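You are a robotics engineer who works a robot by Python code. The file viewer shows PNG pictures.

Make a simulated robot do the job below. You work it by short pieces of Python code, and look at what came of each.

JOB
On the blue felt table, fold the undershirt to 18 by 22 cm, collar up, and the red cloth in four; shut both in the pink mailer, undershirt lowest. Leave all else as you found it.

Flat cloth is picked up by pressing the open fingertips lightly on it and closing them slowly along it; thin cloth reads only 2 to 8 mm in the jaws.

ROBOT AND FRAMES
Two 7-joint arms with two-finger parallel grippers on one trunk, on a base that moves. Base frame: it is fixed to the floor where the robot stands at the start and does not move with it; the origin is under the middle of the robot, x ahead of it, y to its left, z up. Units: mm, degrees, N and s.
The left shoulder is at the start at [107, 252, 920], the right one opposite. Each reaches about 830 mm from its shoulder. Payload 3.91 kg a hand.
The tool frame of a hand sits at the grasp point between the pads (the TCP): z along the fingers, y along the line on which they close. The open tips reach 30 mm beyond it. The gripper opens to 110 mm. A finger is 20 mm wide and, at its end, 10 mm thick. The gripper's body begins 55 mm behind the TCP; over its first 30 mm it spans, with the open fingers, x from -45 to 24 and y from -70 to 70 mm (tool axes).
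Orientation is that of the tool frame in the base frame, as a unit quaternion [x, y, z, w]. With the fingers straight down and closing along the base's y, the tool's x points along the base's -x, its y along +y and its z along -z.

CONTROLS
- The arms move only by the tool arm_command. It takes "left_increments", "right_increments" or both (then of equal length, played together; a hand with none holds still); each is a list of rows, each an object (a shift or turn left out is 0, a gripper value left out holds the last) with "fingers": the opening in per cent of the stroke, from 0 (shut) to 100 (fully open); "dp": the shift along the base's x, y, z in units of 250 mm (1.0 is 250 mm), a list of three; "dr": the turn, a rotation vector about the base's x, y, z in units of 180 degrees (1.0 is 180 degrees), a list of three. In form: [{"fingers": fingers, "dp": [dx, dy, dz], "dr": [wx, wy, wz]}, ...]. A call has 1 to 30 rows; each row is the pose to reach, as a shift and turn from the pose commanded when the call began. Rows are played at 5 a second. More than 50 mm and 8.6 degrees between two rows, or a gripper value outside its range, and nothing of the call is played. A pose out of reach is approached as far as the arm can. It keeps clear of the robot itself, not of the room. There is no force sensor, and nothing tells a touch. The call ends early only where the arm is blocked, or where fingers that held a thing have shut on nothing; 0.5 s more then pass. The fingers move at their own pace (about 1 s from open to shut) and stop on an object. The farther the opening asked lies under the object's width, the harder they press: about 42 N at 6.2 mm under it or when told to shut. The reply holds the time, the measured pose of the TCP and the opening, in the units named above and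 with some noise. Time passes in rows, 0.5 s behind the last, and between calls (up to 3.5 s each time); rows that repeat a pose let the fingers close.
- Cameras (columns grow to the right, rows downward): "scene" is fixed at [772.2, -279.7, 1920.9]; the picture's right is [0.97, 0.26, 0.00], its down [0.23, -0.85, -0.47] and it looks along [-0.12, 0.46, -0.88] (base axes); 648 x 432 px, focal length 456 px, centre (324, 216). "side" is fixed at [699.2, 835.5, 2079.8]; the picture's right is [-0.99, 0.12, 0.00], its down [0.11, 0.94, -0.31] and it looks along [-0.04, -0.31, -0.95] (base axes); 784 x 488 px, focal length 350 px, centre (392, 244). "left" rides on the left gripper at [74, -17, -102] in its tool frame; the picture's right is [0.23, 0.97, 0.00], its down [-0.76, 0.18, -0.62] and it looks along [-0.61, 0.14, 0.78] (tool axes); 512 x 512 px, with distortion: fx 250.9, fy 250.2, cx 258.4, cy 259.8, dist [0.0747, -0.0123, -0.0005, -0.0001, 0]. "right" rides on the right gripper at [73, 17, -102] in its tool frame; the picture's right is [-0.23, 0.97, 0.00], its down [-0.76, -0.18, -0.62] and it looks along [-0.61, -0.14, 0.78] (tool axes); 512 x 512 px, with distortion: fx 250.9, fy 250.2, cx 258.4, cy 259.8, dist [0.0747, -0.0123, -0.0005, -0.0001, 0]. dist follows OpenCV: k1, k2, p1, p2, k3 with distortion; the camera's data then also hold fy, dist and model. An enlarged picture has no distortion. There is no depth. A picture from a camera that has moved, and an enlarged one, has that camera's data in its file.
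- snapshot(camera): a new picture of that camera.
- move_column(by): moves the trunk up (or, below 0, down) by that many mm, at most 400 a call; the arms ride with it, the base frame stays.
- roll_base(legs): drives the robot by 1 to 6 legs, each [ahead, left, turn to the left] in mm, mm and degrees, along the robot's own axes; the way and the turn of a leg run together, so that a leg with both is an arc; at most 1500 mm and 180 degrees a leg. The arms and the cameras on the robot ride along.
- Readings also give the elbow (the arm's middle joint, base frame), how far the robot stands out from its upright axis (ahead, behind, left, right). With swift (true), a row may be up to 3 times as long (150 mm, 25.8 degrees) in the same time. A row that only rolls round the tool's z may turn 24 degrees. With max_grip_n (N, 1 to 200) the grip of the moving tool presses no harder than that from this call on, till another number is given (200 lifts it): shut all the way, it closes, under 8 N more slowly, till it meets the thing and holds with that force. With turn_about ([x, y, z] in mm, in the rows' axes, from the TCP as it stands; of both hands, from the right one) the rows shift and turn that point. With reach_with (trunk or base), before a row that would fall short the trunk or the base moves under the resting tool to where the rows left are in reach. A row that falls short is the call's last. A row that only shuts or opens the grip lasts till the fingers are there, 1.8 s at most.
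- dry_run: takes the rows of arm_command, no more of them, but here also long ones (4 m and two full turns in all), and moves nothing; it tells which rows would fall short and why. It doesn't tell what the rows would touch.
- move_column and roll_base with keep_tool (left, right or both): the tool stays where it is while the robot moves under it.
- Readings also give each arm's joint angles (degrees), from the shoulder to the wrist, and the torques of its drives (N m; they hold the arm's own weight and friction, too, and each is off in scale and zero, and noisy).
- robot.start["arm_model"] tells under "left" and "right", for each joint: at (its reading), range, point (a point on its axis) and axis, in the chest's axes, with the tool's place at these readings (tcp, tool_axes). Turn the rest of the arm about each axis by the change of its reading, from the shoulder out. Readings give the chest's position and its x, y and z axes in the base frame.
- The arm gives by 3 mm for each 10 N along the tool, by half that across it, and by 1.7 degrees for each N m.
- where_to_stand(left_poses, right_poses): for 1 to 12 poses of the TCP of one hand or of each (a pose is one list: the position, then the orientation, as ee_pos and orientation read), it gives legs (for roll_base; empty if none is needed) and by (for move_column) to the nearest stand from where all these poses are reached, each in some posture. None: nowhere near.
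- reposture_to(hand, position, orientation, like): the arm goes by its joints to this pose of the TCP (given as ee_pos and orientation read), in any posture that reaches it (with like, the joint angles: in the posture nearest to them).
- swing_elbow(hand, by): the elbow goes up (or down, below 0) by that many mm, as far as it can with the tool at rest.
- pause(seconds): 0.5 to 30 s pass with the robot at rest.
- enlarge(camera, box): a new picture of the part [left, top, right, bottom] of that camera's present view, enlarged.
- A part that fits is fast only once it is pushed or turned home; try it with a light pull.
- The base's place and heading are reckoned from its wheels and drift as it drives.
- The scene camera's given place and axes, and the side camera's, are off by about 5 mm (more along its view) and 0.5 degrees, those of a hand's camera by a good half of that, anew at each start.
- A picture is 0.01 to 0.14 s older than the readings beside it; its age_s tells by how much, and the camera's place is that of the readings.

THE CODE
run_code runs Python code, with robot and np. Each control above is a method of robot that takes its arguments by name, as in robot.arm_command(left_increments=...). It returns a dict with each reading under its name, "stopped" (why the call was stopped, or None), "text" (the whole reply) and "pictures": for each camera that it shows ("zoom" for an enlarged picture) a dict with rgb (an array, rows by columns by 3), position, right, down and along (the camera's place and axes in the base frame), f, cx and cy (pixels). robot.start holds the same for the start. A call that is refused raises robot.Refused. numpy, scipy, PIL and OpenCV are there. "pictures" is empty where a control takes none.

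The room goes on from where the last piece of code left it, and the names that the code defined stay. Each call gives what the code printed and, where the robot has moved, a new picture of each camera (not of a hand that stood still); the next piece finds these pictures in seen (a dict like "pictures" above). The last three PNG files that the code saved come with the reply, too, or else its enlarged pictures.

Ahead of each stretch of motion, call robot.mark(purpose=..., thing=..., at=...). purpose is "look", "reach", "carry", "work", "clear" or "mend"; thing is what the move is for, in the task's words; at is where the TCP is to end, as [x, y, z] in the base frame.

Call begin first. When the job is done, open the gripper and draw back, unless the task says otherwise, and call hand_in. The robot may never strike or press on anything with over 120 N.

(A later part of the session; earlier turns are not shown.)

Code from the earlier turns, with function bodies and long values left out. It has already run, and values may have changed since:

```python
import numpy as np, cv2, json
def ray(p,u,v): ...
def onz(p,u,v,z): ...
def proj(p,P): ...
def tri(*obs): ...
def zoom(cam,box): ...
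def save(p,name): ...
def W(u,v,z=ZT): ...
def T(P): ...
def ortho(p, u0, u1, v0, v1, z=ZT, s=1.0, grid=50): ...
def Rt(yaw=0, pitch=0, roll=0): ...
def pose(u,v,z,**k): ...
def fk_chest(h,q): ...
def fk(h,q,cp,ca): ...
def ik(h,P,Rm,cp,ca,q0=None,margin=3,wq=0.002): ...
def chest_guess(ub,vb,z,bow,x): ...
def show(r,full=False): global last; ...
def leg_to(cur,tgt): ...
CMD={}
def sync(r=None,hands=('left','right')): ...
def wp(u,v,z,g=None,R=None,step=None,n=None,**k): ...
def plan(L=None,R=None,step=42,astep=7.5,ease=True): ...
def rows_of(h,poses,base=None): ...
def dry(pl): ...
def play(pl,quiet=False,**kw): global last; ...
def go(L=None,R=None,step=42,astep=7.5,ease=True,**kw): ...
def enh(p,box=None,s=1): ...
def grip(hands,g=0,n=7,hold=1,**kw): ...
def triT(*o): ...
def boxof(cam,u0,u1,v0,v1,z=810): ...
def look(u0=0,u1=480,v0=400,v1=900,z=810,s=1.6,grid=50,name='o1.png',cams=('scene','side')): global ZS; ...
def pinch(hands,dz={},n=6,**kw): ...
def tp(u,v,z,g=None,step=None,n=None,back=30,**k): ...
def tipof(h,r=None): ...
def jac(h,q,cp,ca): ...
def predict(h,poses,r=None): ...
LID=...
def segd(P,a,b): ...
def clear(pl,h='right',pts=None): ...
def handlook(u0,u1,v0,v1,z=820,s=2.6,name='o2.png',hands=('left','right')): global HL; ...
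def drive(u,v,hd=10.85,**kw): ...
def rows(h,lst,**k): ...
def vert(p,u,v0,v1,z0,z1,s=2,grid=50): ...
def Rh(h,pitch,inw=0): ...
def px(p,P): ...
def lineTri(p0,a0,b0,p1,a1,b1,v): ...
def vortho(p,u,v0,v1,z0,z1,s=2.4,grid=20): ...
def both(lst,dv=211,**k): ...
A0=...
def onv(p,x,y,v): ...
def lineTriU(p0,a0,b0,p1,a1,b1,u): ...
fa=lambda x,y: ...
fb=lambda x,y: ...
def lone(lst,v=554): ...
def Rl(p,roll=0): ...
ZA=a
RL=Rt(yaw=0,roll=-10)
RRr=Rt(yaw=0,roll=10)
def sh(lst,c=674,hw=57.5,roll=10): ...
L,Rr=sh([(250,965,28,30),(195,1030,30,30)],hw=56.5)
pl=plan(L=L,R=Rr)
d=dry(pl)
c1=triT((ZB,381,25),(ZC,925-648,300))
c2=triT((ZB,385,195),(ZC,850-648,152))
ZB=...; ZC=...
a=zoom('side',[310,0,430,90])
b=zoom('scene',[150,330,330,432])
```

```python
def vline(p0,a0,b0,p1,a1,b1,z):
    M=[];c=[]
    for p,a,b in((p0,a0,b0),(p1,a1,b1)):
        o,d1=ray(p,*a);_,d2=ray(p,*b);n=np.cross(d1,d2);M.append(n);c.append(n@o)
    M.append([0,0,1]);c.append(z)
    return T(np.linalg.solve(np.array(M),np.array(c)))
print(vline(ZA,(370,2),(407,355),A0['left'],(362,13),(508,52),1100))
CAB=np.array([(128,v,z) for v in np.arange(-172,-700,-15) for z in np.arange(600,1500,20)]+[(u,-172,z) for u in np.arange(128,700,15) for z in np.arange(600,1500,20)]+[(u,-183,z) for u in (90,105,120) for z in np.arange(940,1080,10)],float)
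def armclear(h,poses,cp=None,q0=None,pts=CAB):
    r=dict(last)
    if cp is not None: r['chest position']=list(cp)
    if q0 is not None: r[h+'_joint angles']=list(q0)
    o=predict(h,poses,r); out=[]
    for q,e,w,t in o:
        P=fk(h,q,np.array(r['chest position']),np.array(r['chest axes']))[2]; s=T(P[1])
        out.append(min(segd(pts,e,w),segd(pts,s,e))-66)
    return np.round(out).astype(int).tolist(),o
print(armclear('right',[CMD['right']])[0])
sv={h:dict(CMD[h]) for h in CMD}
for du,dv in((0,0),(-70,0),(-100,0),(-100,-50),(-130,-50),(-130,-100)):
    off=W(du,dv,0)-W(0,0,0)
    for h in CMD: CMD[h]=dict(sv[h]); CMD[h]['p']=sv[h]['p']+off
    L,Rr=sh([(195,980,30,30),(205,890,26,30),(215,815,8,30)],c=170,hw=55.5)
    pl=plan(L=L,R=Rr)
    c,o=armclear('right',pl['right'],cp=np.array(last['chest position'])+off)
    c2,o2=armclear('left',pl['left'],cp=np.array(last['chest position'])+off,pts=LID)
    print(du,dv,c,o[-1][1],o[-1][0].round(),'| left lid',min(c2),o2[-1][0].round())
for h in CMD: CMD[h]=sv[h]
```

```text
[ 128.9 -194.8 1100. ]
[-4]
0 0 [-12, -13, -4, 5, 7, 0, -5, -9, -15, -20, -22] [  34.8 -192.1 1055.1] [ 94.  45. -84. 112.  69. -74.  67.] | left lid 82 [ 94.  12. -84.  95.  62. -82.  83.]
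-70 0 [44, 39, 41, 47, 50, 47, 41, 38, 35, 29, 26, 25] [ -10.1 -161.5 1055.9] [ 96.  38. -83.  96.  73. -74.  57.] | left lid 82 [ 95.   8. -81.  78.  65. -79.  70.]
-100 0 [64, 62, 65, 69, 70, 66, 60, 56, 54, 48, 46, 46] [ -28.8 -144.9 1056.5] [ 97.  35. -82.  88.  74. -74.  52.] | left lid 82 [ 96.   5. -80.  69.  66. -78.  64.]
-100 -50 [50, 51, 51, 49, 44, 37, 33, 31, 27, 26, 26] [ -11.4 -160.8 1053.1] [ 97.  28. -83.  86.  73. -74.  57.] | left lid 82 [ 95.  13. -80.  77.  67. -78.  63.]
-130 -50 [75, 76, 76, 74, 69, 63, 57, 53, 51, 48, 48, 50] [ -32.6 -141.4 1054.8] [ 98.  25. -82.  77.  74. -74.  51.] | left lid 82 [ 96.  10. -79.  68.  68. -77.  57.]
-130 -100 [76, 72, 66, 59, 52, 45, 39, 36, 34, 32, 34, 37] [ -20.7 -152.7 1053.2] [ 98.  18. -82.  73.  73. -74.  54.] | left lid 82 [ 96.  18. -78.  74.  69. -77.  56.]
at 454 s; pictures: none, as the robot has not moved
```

```python
robot.mark(purpose='mend',thing='undershirt, step back from the cabinet',at=W(78,330,1055).tolist())
r=robot.roll_base(legs=[[-105,0,0]]); show(r); sync(r); CMD['left']['g']=0;CMD['right']['g']=0
b=r['robot x, y, heading']; print(T([b[0],b[1],0]),tipof('left'),tipof('right'))
handlook(0,400,-20,420,z=866,s=1.7)
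look(-40,400,-20,420,z=866,s=1.7)
```

```text
t 455.3 stopped: None
left T [  73.4  332.1 1055.4] gap 7.6 q [109.7, 27.5, -70.1, 128.6, 64.5, -101.3, 96.5] elb [   9.4  654.9 1126.1]
right T [  71.   214.8 1053.3] gap 8.2 q [113.7, 29.1, -74.2, 128.6, 66.9, -96.8, 96.7] elb [  -3.6 -114.4 1144.8]
base [119.4, -2.3, 10.0] chest [-320.9  279.2 1156.5] bow 25.8 [-411.0, 104.0]
[-364.7  278.3    0. ] [  88.4  327.4 1029.8] [  85.8  219.4 1027.6]
at 455 s; pictures: scene, right, left, side, o2.png, o1.png
```

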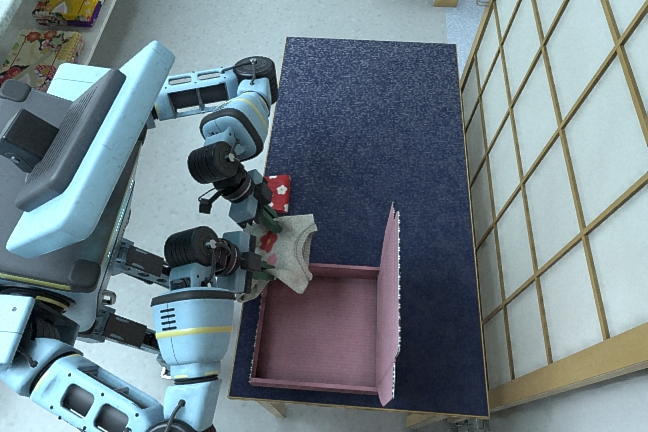

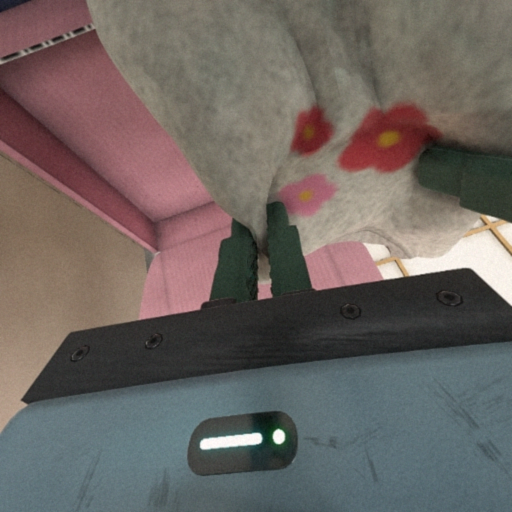

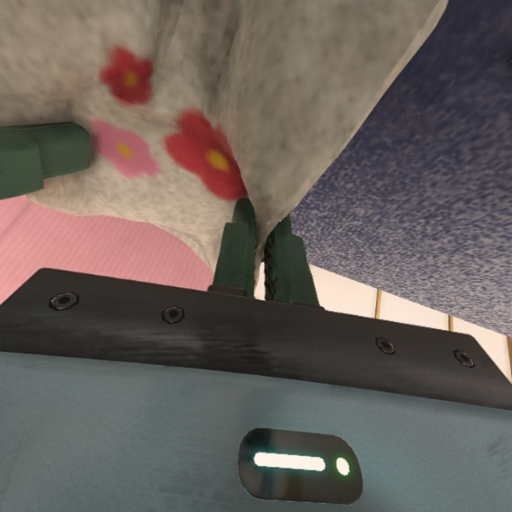

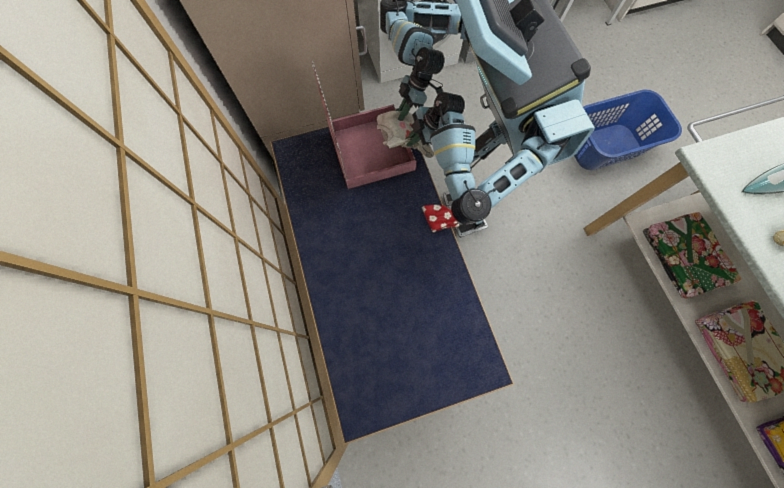

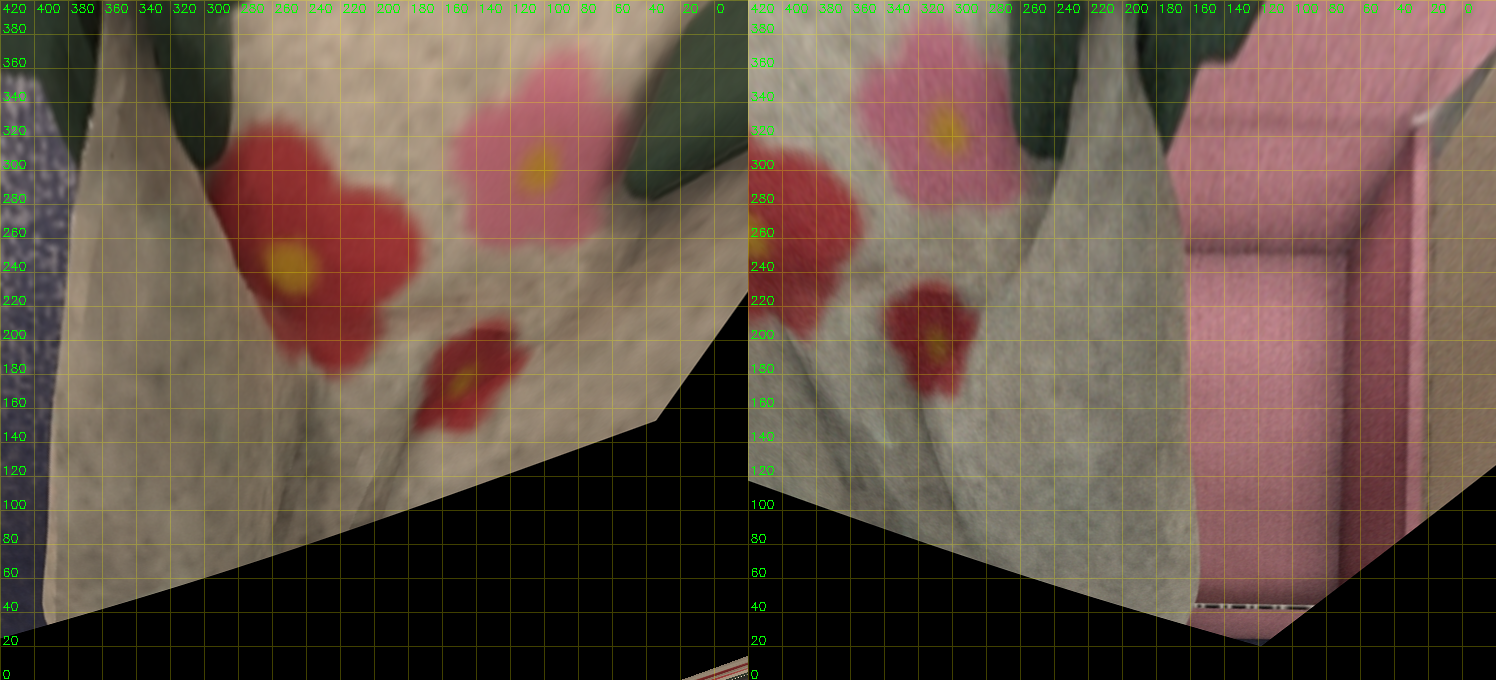

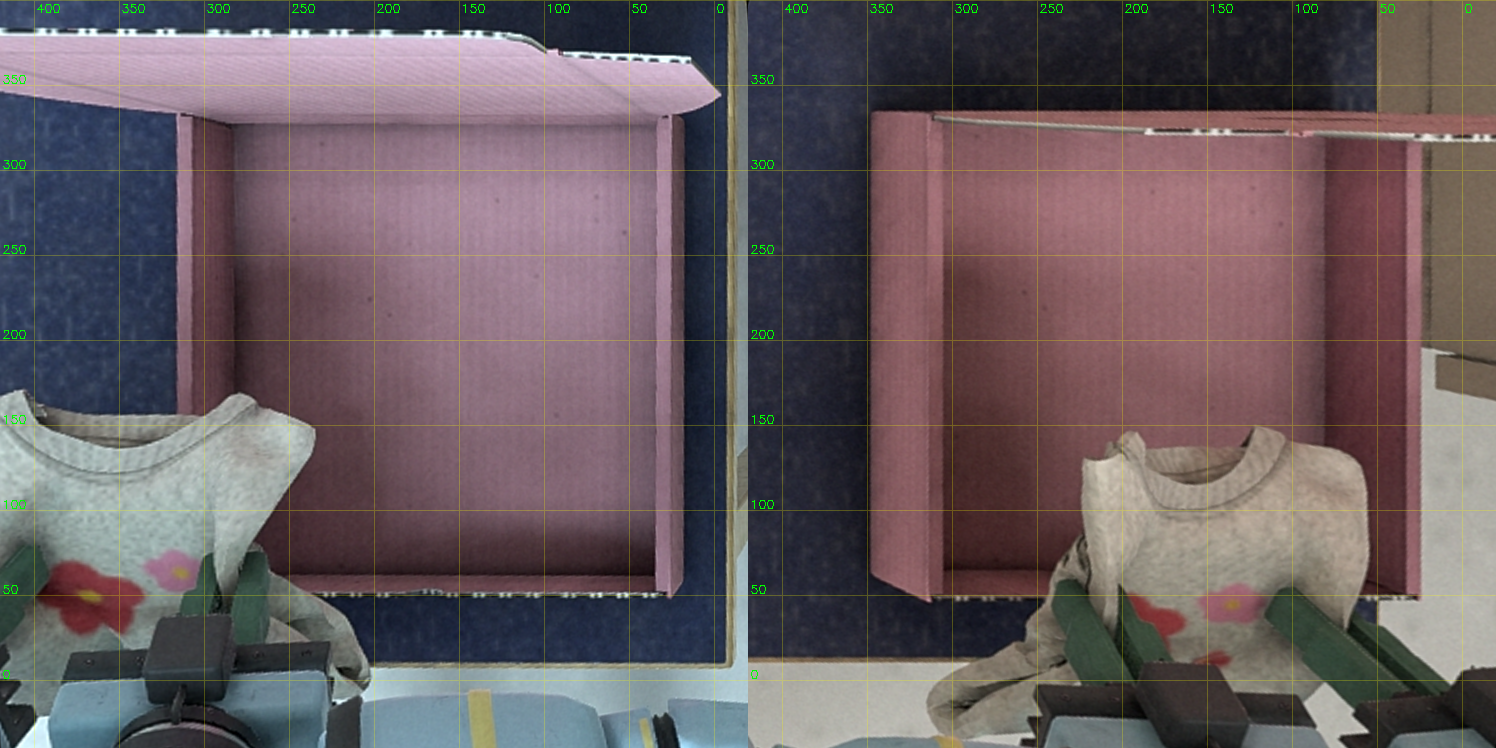

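```python
robot.mark(purpose='carry',thing='undershirt, into the pink mailer',at=W(204,222,846).tolist())
def sh2(lst,hw=55,roll=10):
    L=[tp(u,c+hw,z+0.8,R=Rt(yaw=0,pitch=p,roll=-roll),step=s,g=0) for u,c,z,p,s in lst]
    Rr=[tp(u,c-hw,z-0.8,R=Rt(yaw=0,pitch=p,roll=roll),step=s,g=0) for u,c,z,p,s in lst]
    return L,Rr
L,Rr=sh2([(160,195,1012,29,32),(184,168,965,26,30),(188,166,900,20,24),(196,166,855,10,20)])
pl=plan(L=L,R=Rr); d=dry(pl)
c,o=armclear('right',pl['right']); print(c)
if 'every row' in d['text'] and min(c)>25:
    r=play(pl); print(T(r['right_elbow']))
    look(0,400,-20,380,z=815,s=1.8)
```

```text
dry 12 rows: every row is in reach
[69, 69, 73, 78, 75, 70, 65, 60, 57, 52, 49, 48]
left at [189.7 225.5 884.8] err [-1.1 -0.6 -0.1] 0.4 gap 7.6 q [98, 7, -78, 77, 65, -82, 70] tq [21.0, 0.81, 4.27, 1.5]
right at [190.3 105.3 883.2] err [-0.5 -0.6 -0.1] 0.1 gap 8.2 q [97, 39, -78, 96, 73, -78, 56] tq [17.08, 1.97, 8.44, 0.02]
  t 458.1 chest [-322.   279.1 1157.4]
[ -44.2 -161.7 1067.1]
at 458 s; pictures: scene, right, left, side, o1.png
```

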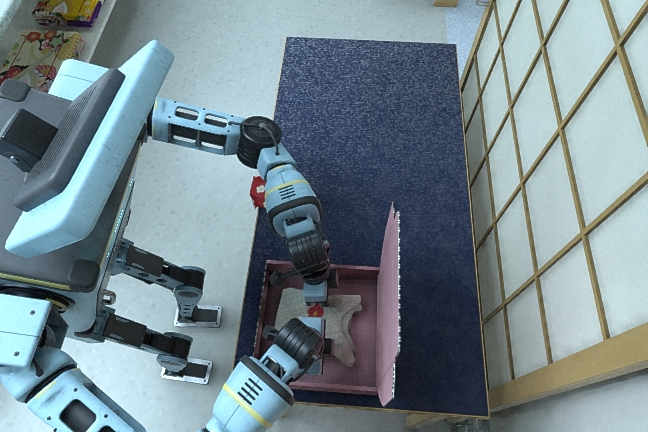

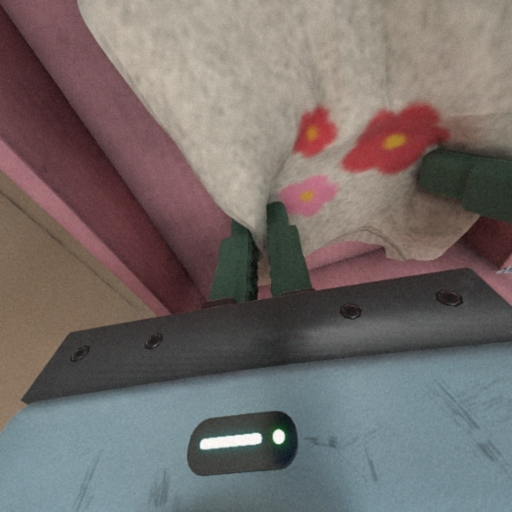

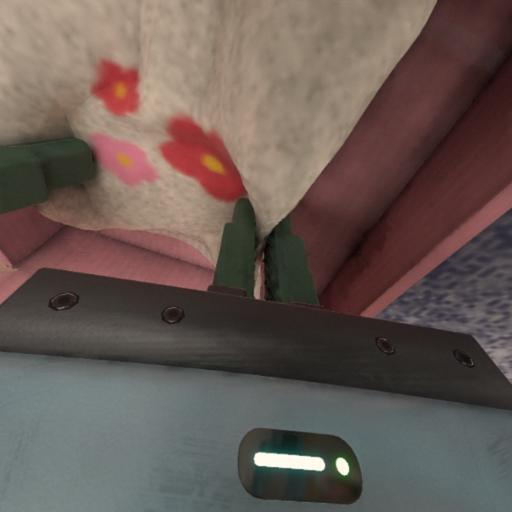

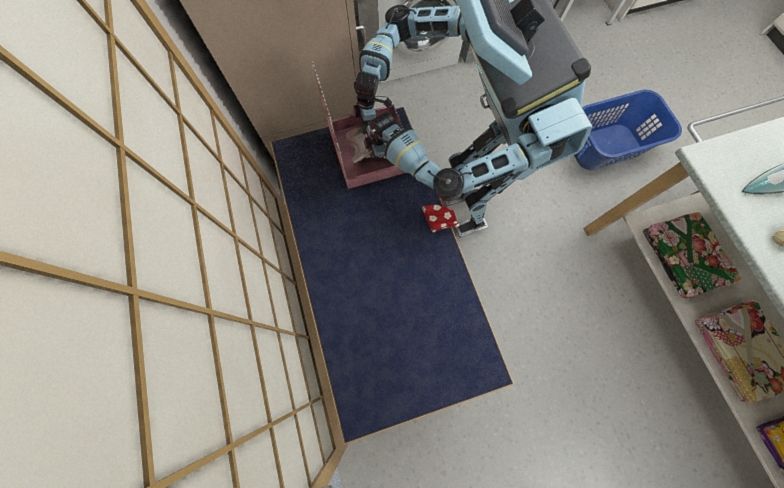

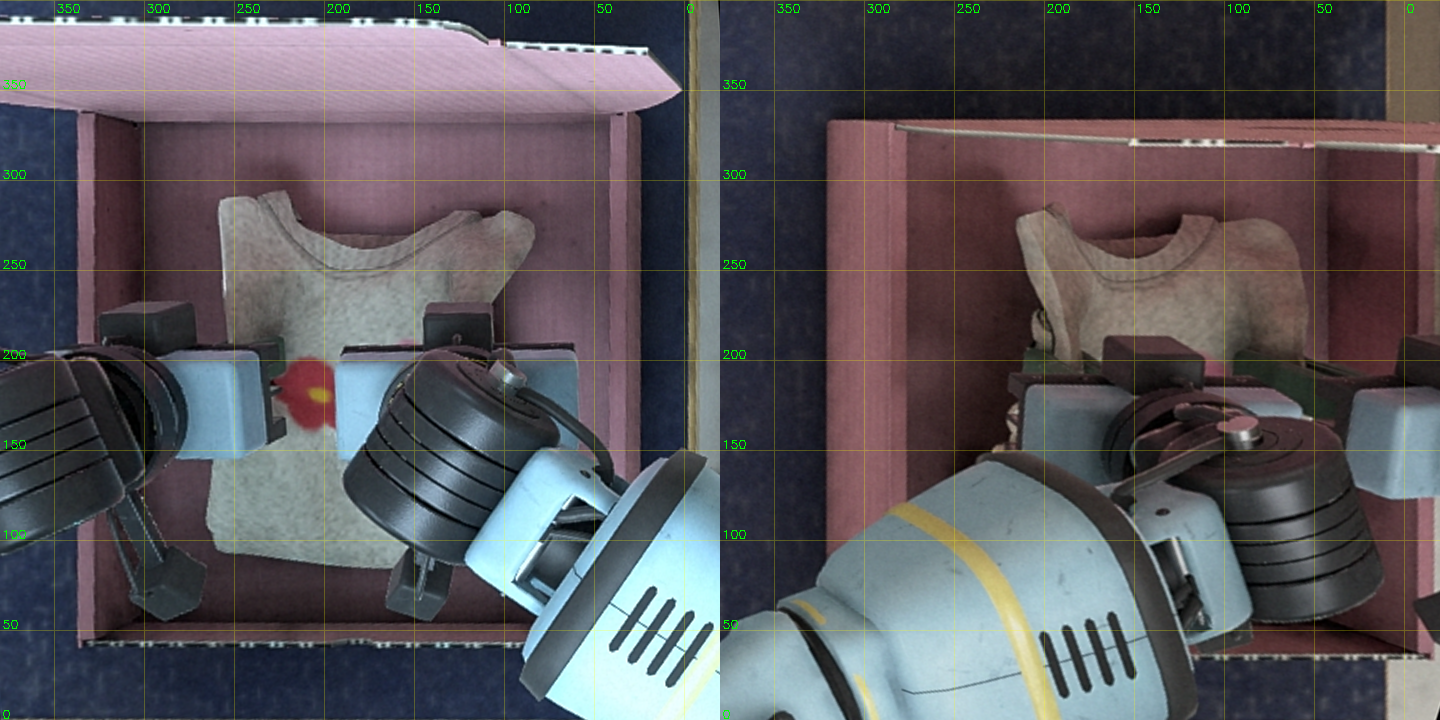

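```python
L,Rr=sh2([(205,166,830,4,14),(208,166,816,0,10)])
L+= [tp(208,166+55+8,817.5,R=RL,g=24,n=2),tp(208,166+55+18,819,R=RL,g=44,n=2),tp(208,166+55+18,819,R=RL,g=44,n=1)]
Rr+=[tp(208,166-55-8,816,R=RRr,g=24,n=2),tp(208,166-55-18,817.5,R=RRr,g=44,n=2),tp(208,166-55-18,817.5,R=RRr,g=44,n=1)]
pl=plan(L=L,R=Rr,ease=False)
for h in pl:
    for x in pl[h]:
        if 0<x['g']<13: x['g']=13
d=dry(pl); c,o=armclear('right',pl['right']); print(c,[round(x['g']) for x in pl['left']])
if 'every row' in d['text'] and min(c)>20:
    r=play(pl); print(T(r['right_elbow']),tipof('left'),tipof('right'))
    look(0,400,-20,380,z=825,s=1.8)
```

```text
dry 9 rows: every row is in reach
[49, 49, 51, 52, 50, 49, 47, 45, 45] [0, 0, 0, 13, 15, 26, 35, 44, 44]
left at [207.  244.6 848.5] err [-1.   0.4  0. ] 0.1 gap 43.9 q [96, 4, -76, 63, 72, -83, 57] tq [22.28, -0.88, 3.92, 2.29]
right at [207.1  87.4 846.9] err [-0.9 -0.4 -0.1] 0.3 gap 43.7 q [97, 34, -79, 81, 82, -80, 44] tq [19.01, 0.31, 8.2, 0.61]
  t 460.3 chest [-321.5  279.1 1155.7]
[ -31.9 -140.3 1056.9] [207.  239.4 819. ] [207.1  92.7 817.4]
at 460 s; pictures: scene, right, left, side, o1.png
```

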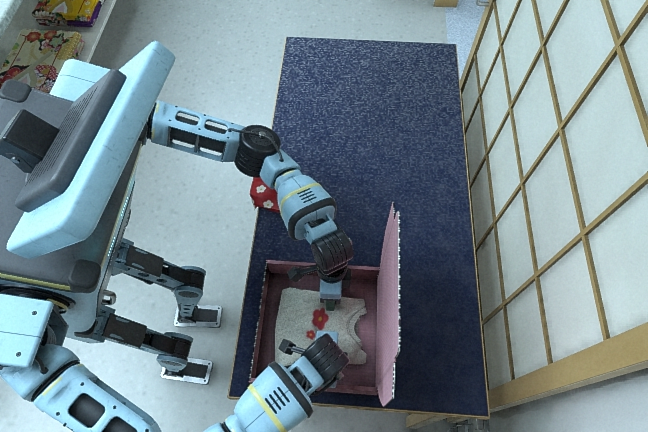

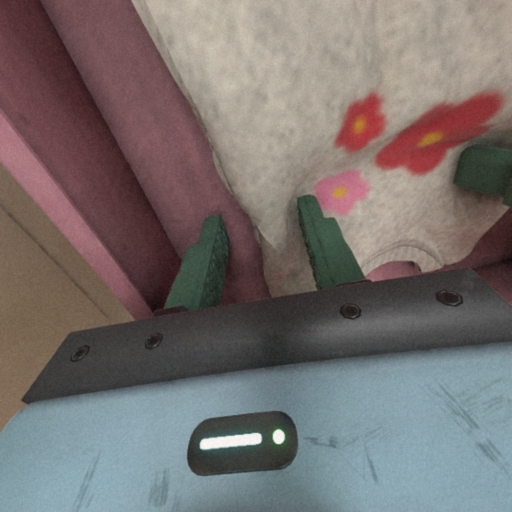

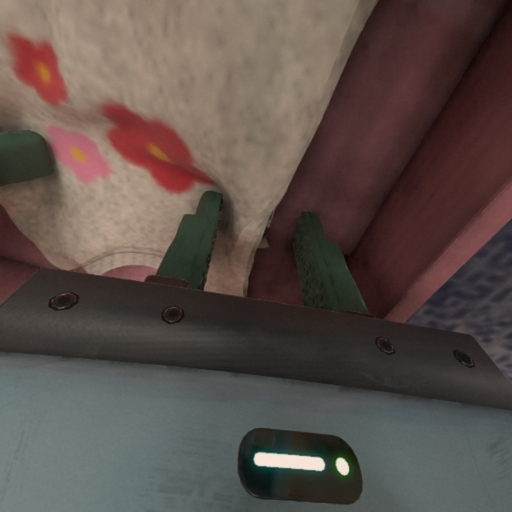

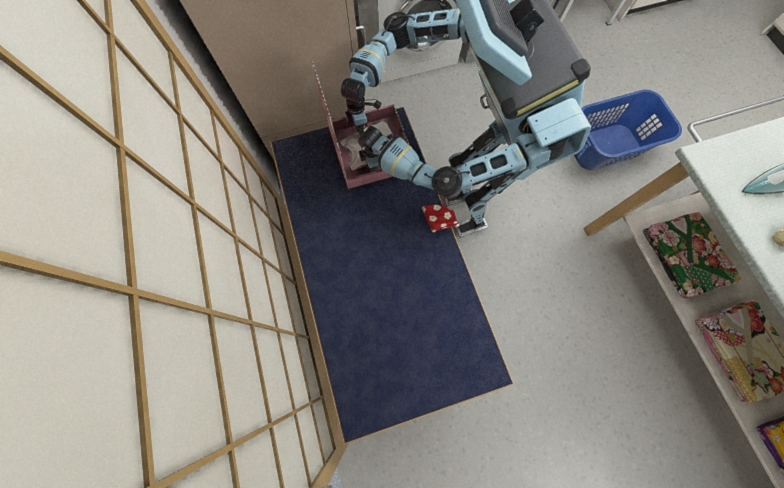

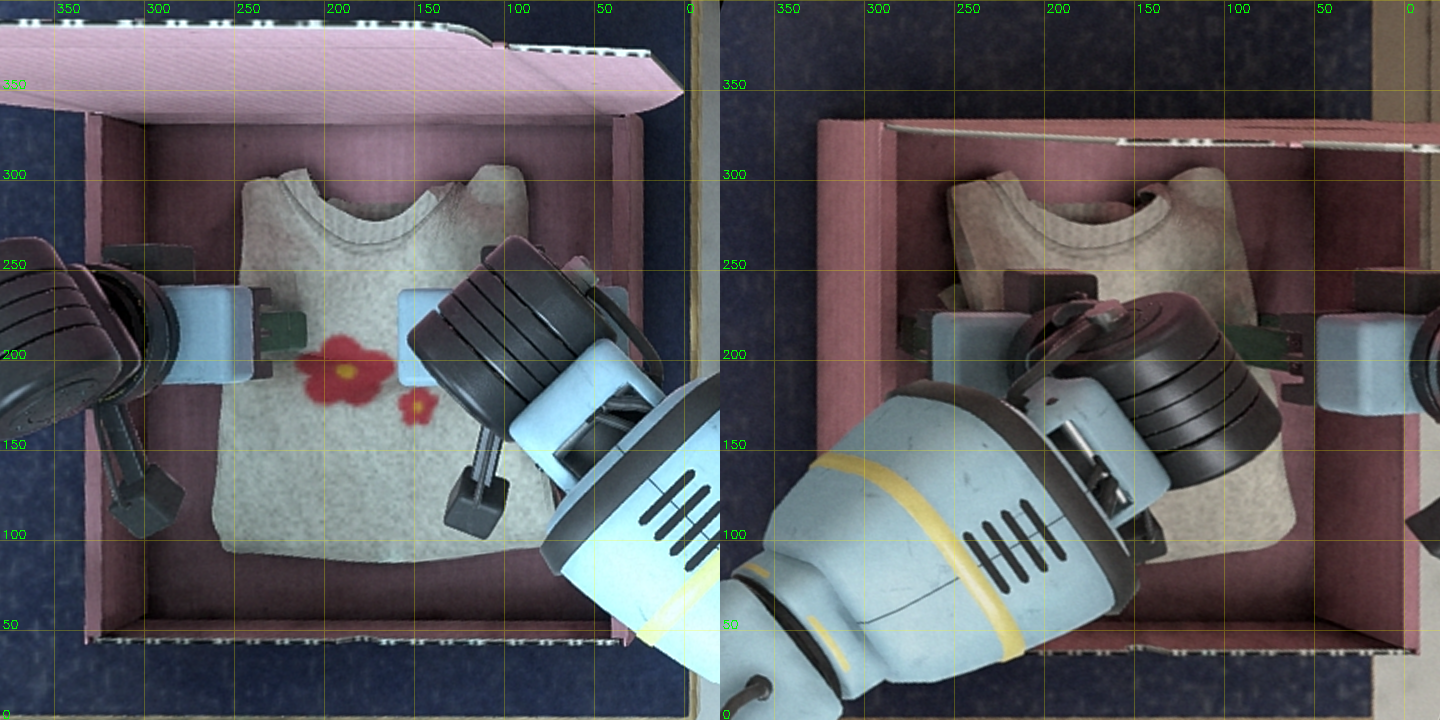

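```python
robot.mark(purpose='clear',thing='undershirt in the mailer',at=W(150,250,930).tolist())
L=[tp(207,241,860,R=RL,g=44,step=22),tp(170,262,915,R=Rt(yaw=-8,pitch=10,roll=-10),g=48)]
Rr=[tp(207,91,859,R=RRr,g=44,step=22),tp(170,92,915,R=Rt(yaw=0,pitch=14,roll=10),g=44)]
pl1=plan(L=L,R=Rr); 
sv={h:dict(CMD[h]) for h in CMD}
for inw in (0,15,30):
    L2=L+[tp(60,430,915,R=Rt(yaw=-50,pitch=35,roll=-8),g=64),tp(-50,545,872,R=Rh('left',62,inw*.7),g=80),tp(-80,556+inw*.7,815,R=Rh('left',84,inw),g=90)]
    R2=Rr+[tp(60,110,950,R=Rt(yaw=0,pitch=25,roll=10)),tp(20,110,960,R=Rt(yaw=0,pitch=28,roll=10)),None]
    pl=plan(L=L2,R=R2); d=dry(pl); o=predict('left',pl['left']); print(inw,o[-1],min(armclear('right',pl['right'])[0]))
```

```text
dry 22 rows: left hand would fall short: row 12, 13, 14, 15, 16, 17, 18, 19, 20, 21, 22 (row 12: joint 4 at its end (1 is at the shoulder); short by 26.0 mm and 7.0 degrees; another posture of the arm reaches the last pose; with reach_with the robot looks for a place from which the rows are in reach)
right hand would fall short: row 15, 16, 17, 18, 19, 20, 21, 22 (row 15: joint 4 at its end (1 is at the shoulder); short by 5.0 mm and 0.0 degrees; the last pose is in reach with the trunk moved by 100.0 mm; with reach_with the robot looks for a place from which the rows are in reach)
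0 (array([  68.59904714,   57.24888996, -139.72435041,  133.24512393,
        -75.25190429, -110.99149601,   27.84195232]), array([-179.7,  798.5,  987.3]), array([-298.8,  556. ,  838. ]), array([-109.8,  556. ,  818.1])) 40
dry 23 rows: left hand would fall short: row 12, 13, 14, 15, 16, 17, 18, 19, 20, 21, 22, 23 (row 12: joint 4 at its end (1 is at the shoulder); short by 22.0 mm and 7.0 degrees; another posture of the arm reaches the last pose; with reach_with the robot looks for a place from which the rows are in reach)
right hand would fall short: row 16, 17, 18, 19, 20, 21, 22, 23 (row 16: joint 4 at its end (1 is at the shoulder); short by 7.0 mm and 1.0 degrees; the last pose is in reach with the trunk moved by 100.0 mm; with reach_with the robot looks for a place from which the rows are in reach)
15 (array([  69.62978901,   72.89337372, -137.59437854,  130.65516236,
        -88.11767717,  -86.51637042,   36.90067414]), array([-230.5,  841.9, 1047. ]), array([-291.3,  623.1,  838. ]), array([-108.8,  574.2,  818.1])) 40
dry 24 rows: left hand would fall short: row 12, 13, 14, 15, 16, 17, 18, 19, 20, 21, 22, 23, 24 (row 12: joint 4 at its end (1 is at the shoulder); short by 22.0 mm and 7.0 degrees; another posture of the arm reaches the last pose; with reach_with the robot looks for a place from which the rows are in reach)
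right hand would fall short: row 16, 17, 18, 19, 20, 21, 22, 23, 24 (row 16: joint 4 at its end (1 is at the shoulder); short by 5.0 mm and 0.0 degrees; the last pose is in reach with the trunk moved by 100.0 mm; with reach_with the robot looks for a place from which the rows are in reach)
30 (array([  76.99116008,   83.63794478, -138.54915203,  125.4773741 ,
       -103.92344793,  -67.88206233,   52.57375872]), array([-265.4,  858.8, 1093.9]), array([-269.4,  686.4,  838. ]), array([-105.8,  591.9,  818.1])) 40
at 460 s; pictures: scene, side
```

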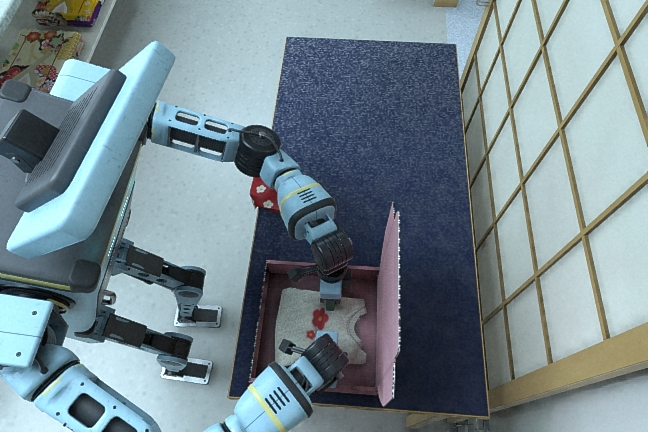

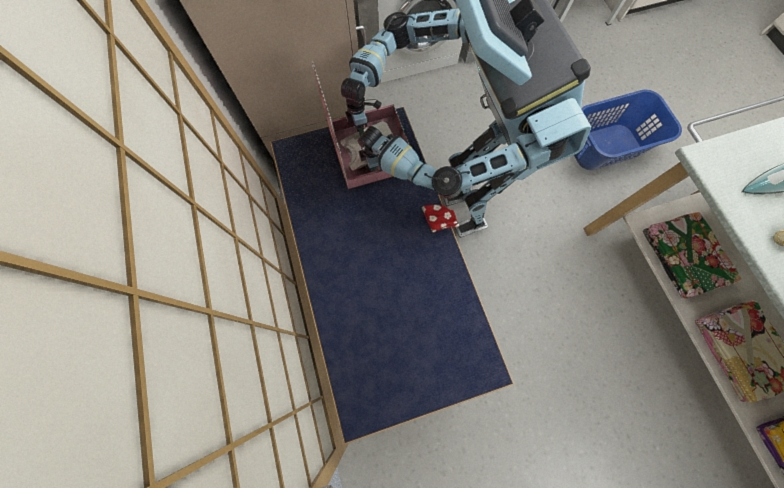

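```python
L=[tp(207,241,860,R=RL,g=44,step=22),tp(160,300,930,R=Rt(yaw=-18,pitch=16,roll=-10),g=48)]
Rr=[tp(207,91,859,R=RRr,g=44,step=22),tp(120,92,930,R=Rt(yaw=0,pitch=20,roll=10),g=44)]
pl=plan(L=L,R=Rr); d=dry(pl); c,o=armclear('right',pl['right']); print(c)
if 'every row' in d['text'] and min(c)>20:
    r=play(pl)
    look(30,360,0,340,z=828,s=2.2,grid=20)
    handlook(30,360,0,340,z=828,s=2.2)
```

```text
dry 7 rows: every row is in reach
[43, 41, 40, 45, 58, 75, 84]
left at [150.7 304.9 958.7] err [-1.  -0.1  0.3] 0.3 gap 46.8 q [103, 23, -76, 104, 66, -88, 62] tq [19.52, 0.78, 5.62, 1.19]
right at [109.8  86.6 957.9] err [ 0.1 -0.5  0.1] 0.2 gap 43.7 q [102, 52, -76, 124, 69, -81, 72] tq [13.67, 0.4, 7.89, -0.24]
  t 462.4 chest [-321.5  278.8 1156.5]
at 462 s; pictures: scene, right, left, side, o1.png, o2.png
```

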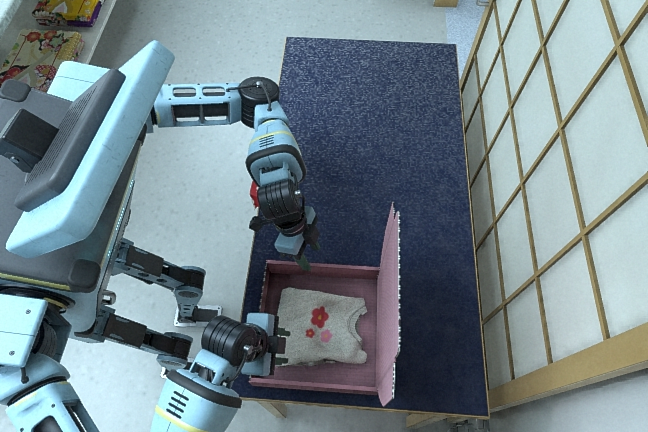

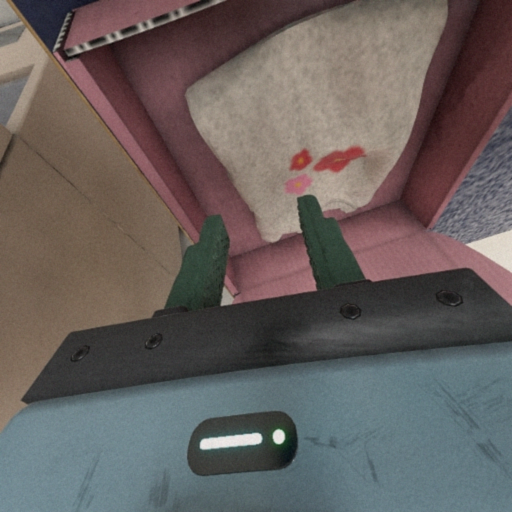

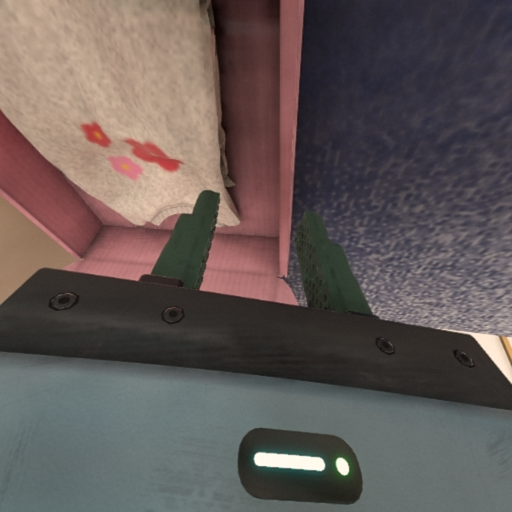

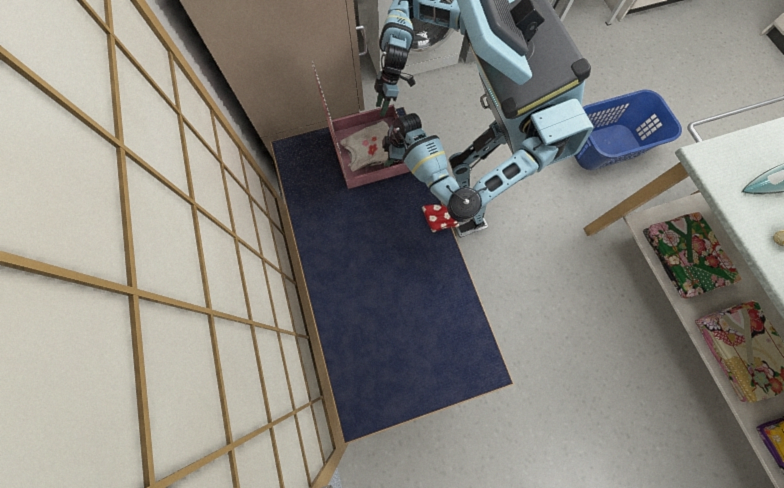

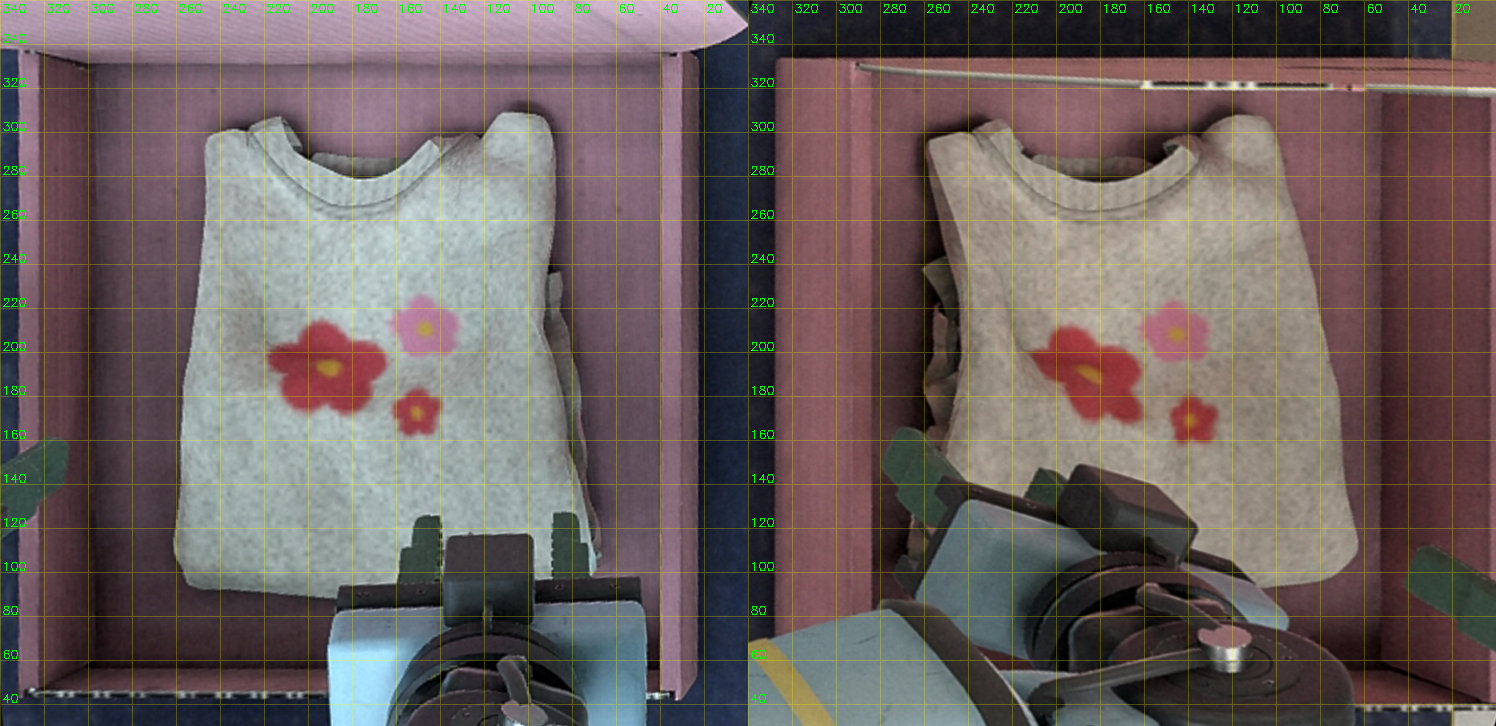

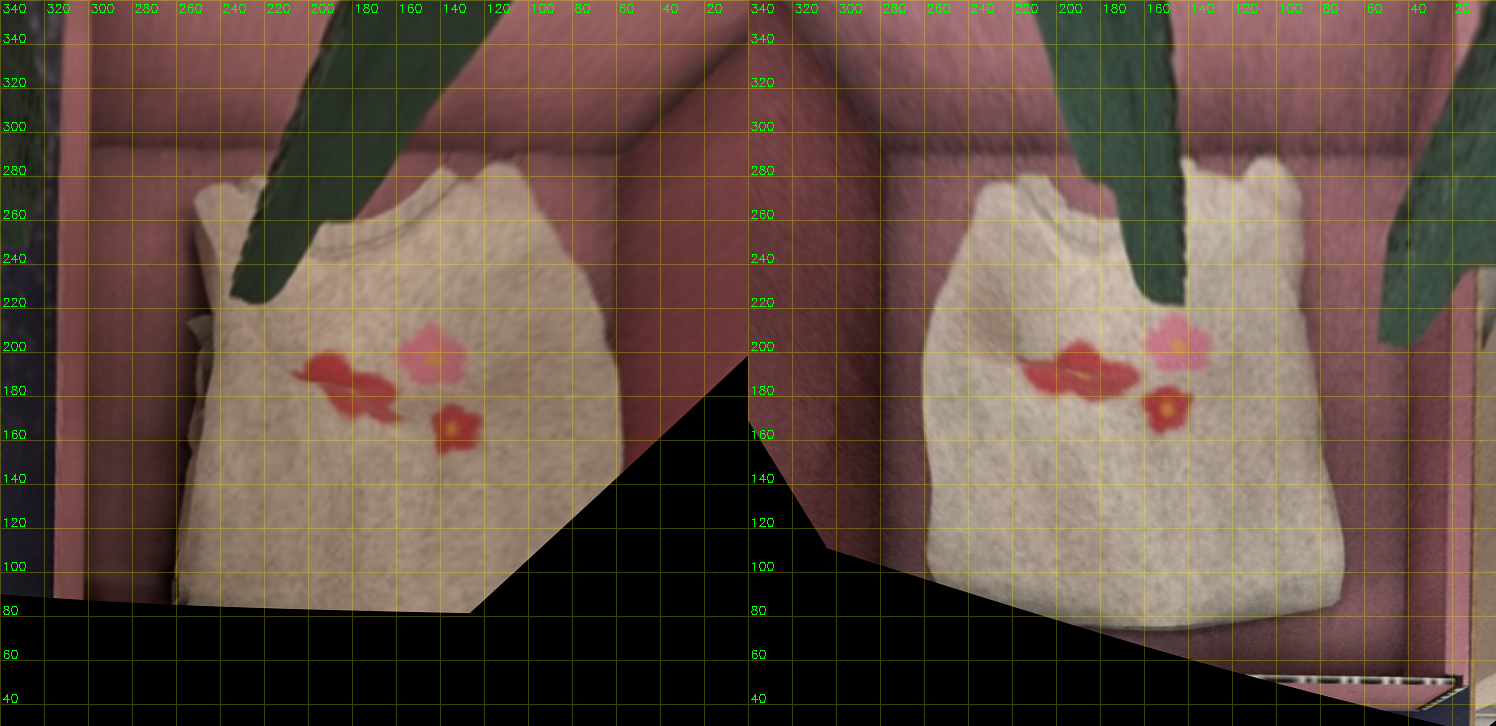

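```python
def shifted(wps,du,dv):
    off=W(du,dv,0)-W(0,0,0); out=[]
    for x in wps:
        if x is None: out.append(None); continue
        y=dict(x); y['p']=x['p']-off; out.append(y)
    return out
PATH=[tp(-10,420,890,R=Rt(yaw=-50,pitch=32,roll=-6),g=64),tp(-65,470,825,R=Rh('left',58,8),g=84),tp(-85,553,808,R=Rh('left',84,12),g=92),tp(-12,550,806,R=Rh('left',86,12),g=92),
      tp(20,540,860,R=Rh('left',78,12)),tp(110,400,950,R=Rh('left',58,8)),tp(170,170,950,R=Rh('left',48,0)),tp(150,166,875,R=Rh('left',45,0))]
for du,dv in((-115,0),(-115,15),(-150,15)):
    pl=plan(L=shifted(PATH,du,dv),R=[tp(120,20,950,R=Rt(yaw=0,pitch=20,roll=10))]); print(du,dv); d=dry(pl); o=predict('left',pl['left'])
    print('  q4 max',max(x[0][3] for x in o).round(),'q6 min',min(x[0][5] for x in o).round(),o[-1][0].round())
```

```text
-115 0
dry 33 rows: every row is in reach
  q4 max 143.0 q6 min -88.0 [ 110.   -8. -105.   69.   43.  -72.    3.]
-115 15
dry 33 rows: every row is in reach
  q4 max 142.0 q6 min -88.0 [ 112.  -11. -107.   66.   46.  -70.    4.]
-150 15
dry 33 rows: every row is in reach
  q4 max 137.0 q6 min -88.0 [ 110.  -14. -105.   55.   47.  -65.   -4.]
at 462 s; pictures: scene, side
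```

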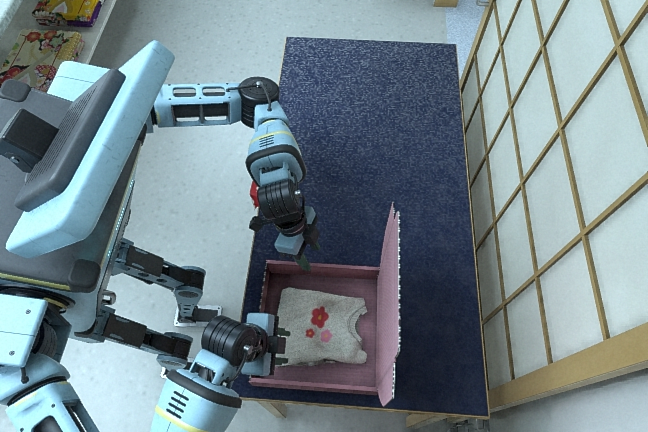

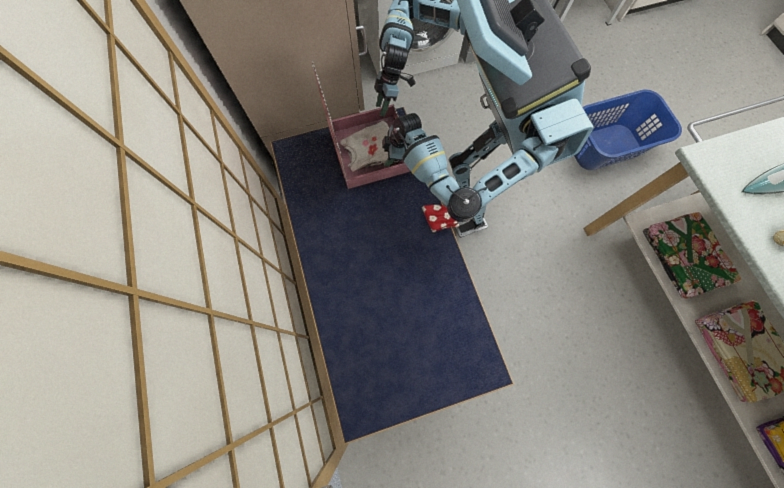

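```python
robot.mark(purpose='reach',thing='red cloth, folded in four, at the rim',at=W(-45,556,808).tolist())
r=robot.roll_base(legs=[[-125,0,0]]); show(r); sync(r)
pl=plan(L=PATH[:3],R=[tp(-5,40,940,R=Rt(yaw=0,pitch=20,roll=10)),tp(-5,10,945,R=Rt(yaw=0,pitch=20,roll=10)),None]); d=dry(pl)
c,o=armclear('right',pl['right']); print(min(c))
print([T(x['p']+x['R'].as_matrix()@np.array((0,0,30))).round().tolist() for x in pl['left']])
if 'every row' in d['text']:
    r=play(pl); print(tipof('left'))
    A0={'left':zoom('left',[150,90,350,290])}; save(A0['left']['rgb'],'o2.png')
    look(-120,140,440,680,z=808,s=2.6)
```

```text
t 464.2 stopped: None
left T [ 25.3 308.  958.1] gap 46.8 q [103.2, 22.7, -76.5, 103.5, 66.5, -88.4, 61.5] elb [-113.1  630.6 1084.9]
right T [-15.7  90.1 957.5] gap 43.7 q [101.5, 52.1, -76.1, 124.4, 68.5, -81.0, 72.1] elb [-213.1 -218.8 1099. ]
base [-4.2, -23.2, 10.3] chest [-447.1  280.6 1156.7] bow 25.8 [-410.0, 104.0]
dry 17 rows: every row is in reach
178
[[29.0, 316.0, 925.0], [20.0, 340.0, 917.0], [11.0, 364.0, 909.0], [3.0, 387.0, 901.0], [-6.0, 410.0, 893.0], [-14.0, 424.0, 885.0], [-21.0, 431.0, 876.0], [-28.0, 438.0, 867.0], [-36.0, 445.0, 858.0], [-43.0, 452.0, 850.0], [-50.0, 458.0, 841.0], [-58.0, 464.0, 833.0], [-65.0, 472.0, 825.0], [-70.0, 495.0, 820.0], [-76.0, 519.0, 815.0], [-82.0, 542.0, 810.0], [-85.0, 553.0, 808.0]]
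left at [-114.7  559.7  811.2] err [-0.5  0.5  0.1] 0.2 gap 90.7 q [77, 67, -124, 125, -69, -76, 37] tq [7.98, 6.81, 0.37, 3.78]
right at [-15.9   5.1 972.8] err [-0.6  0.   0. ] 0.2 gap 43.7 q [100, 65, -72, 124, 76, -78, 59] tq [12.25, 1.26, 8.08, -0.28]
  t 468.2 chest [-448.1  280.7 1156.8]
[-85.5 553.6 808.1]
at 468 s; pictures: scene, right, left, side, o2.png, o1.png
```

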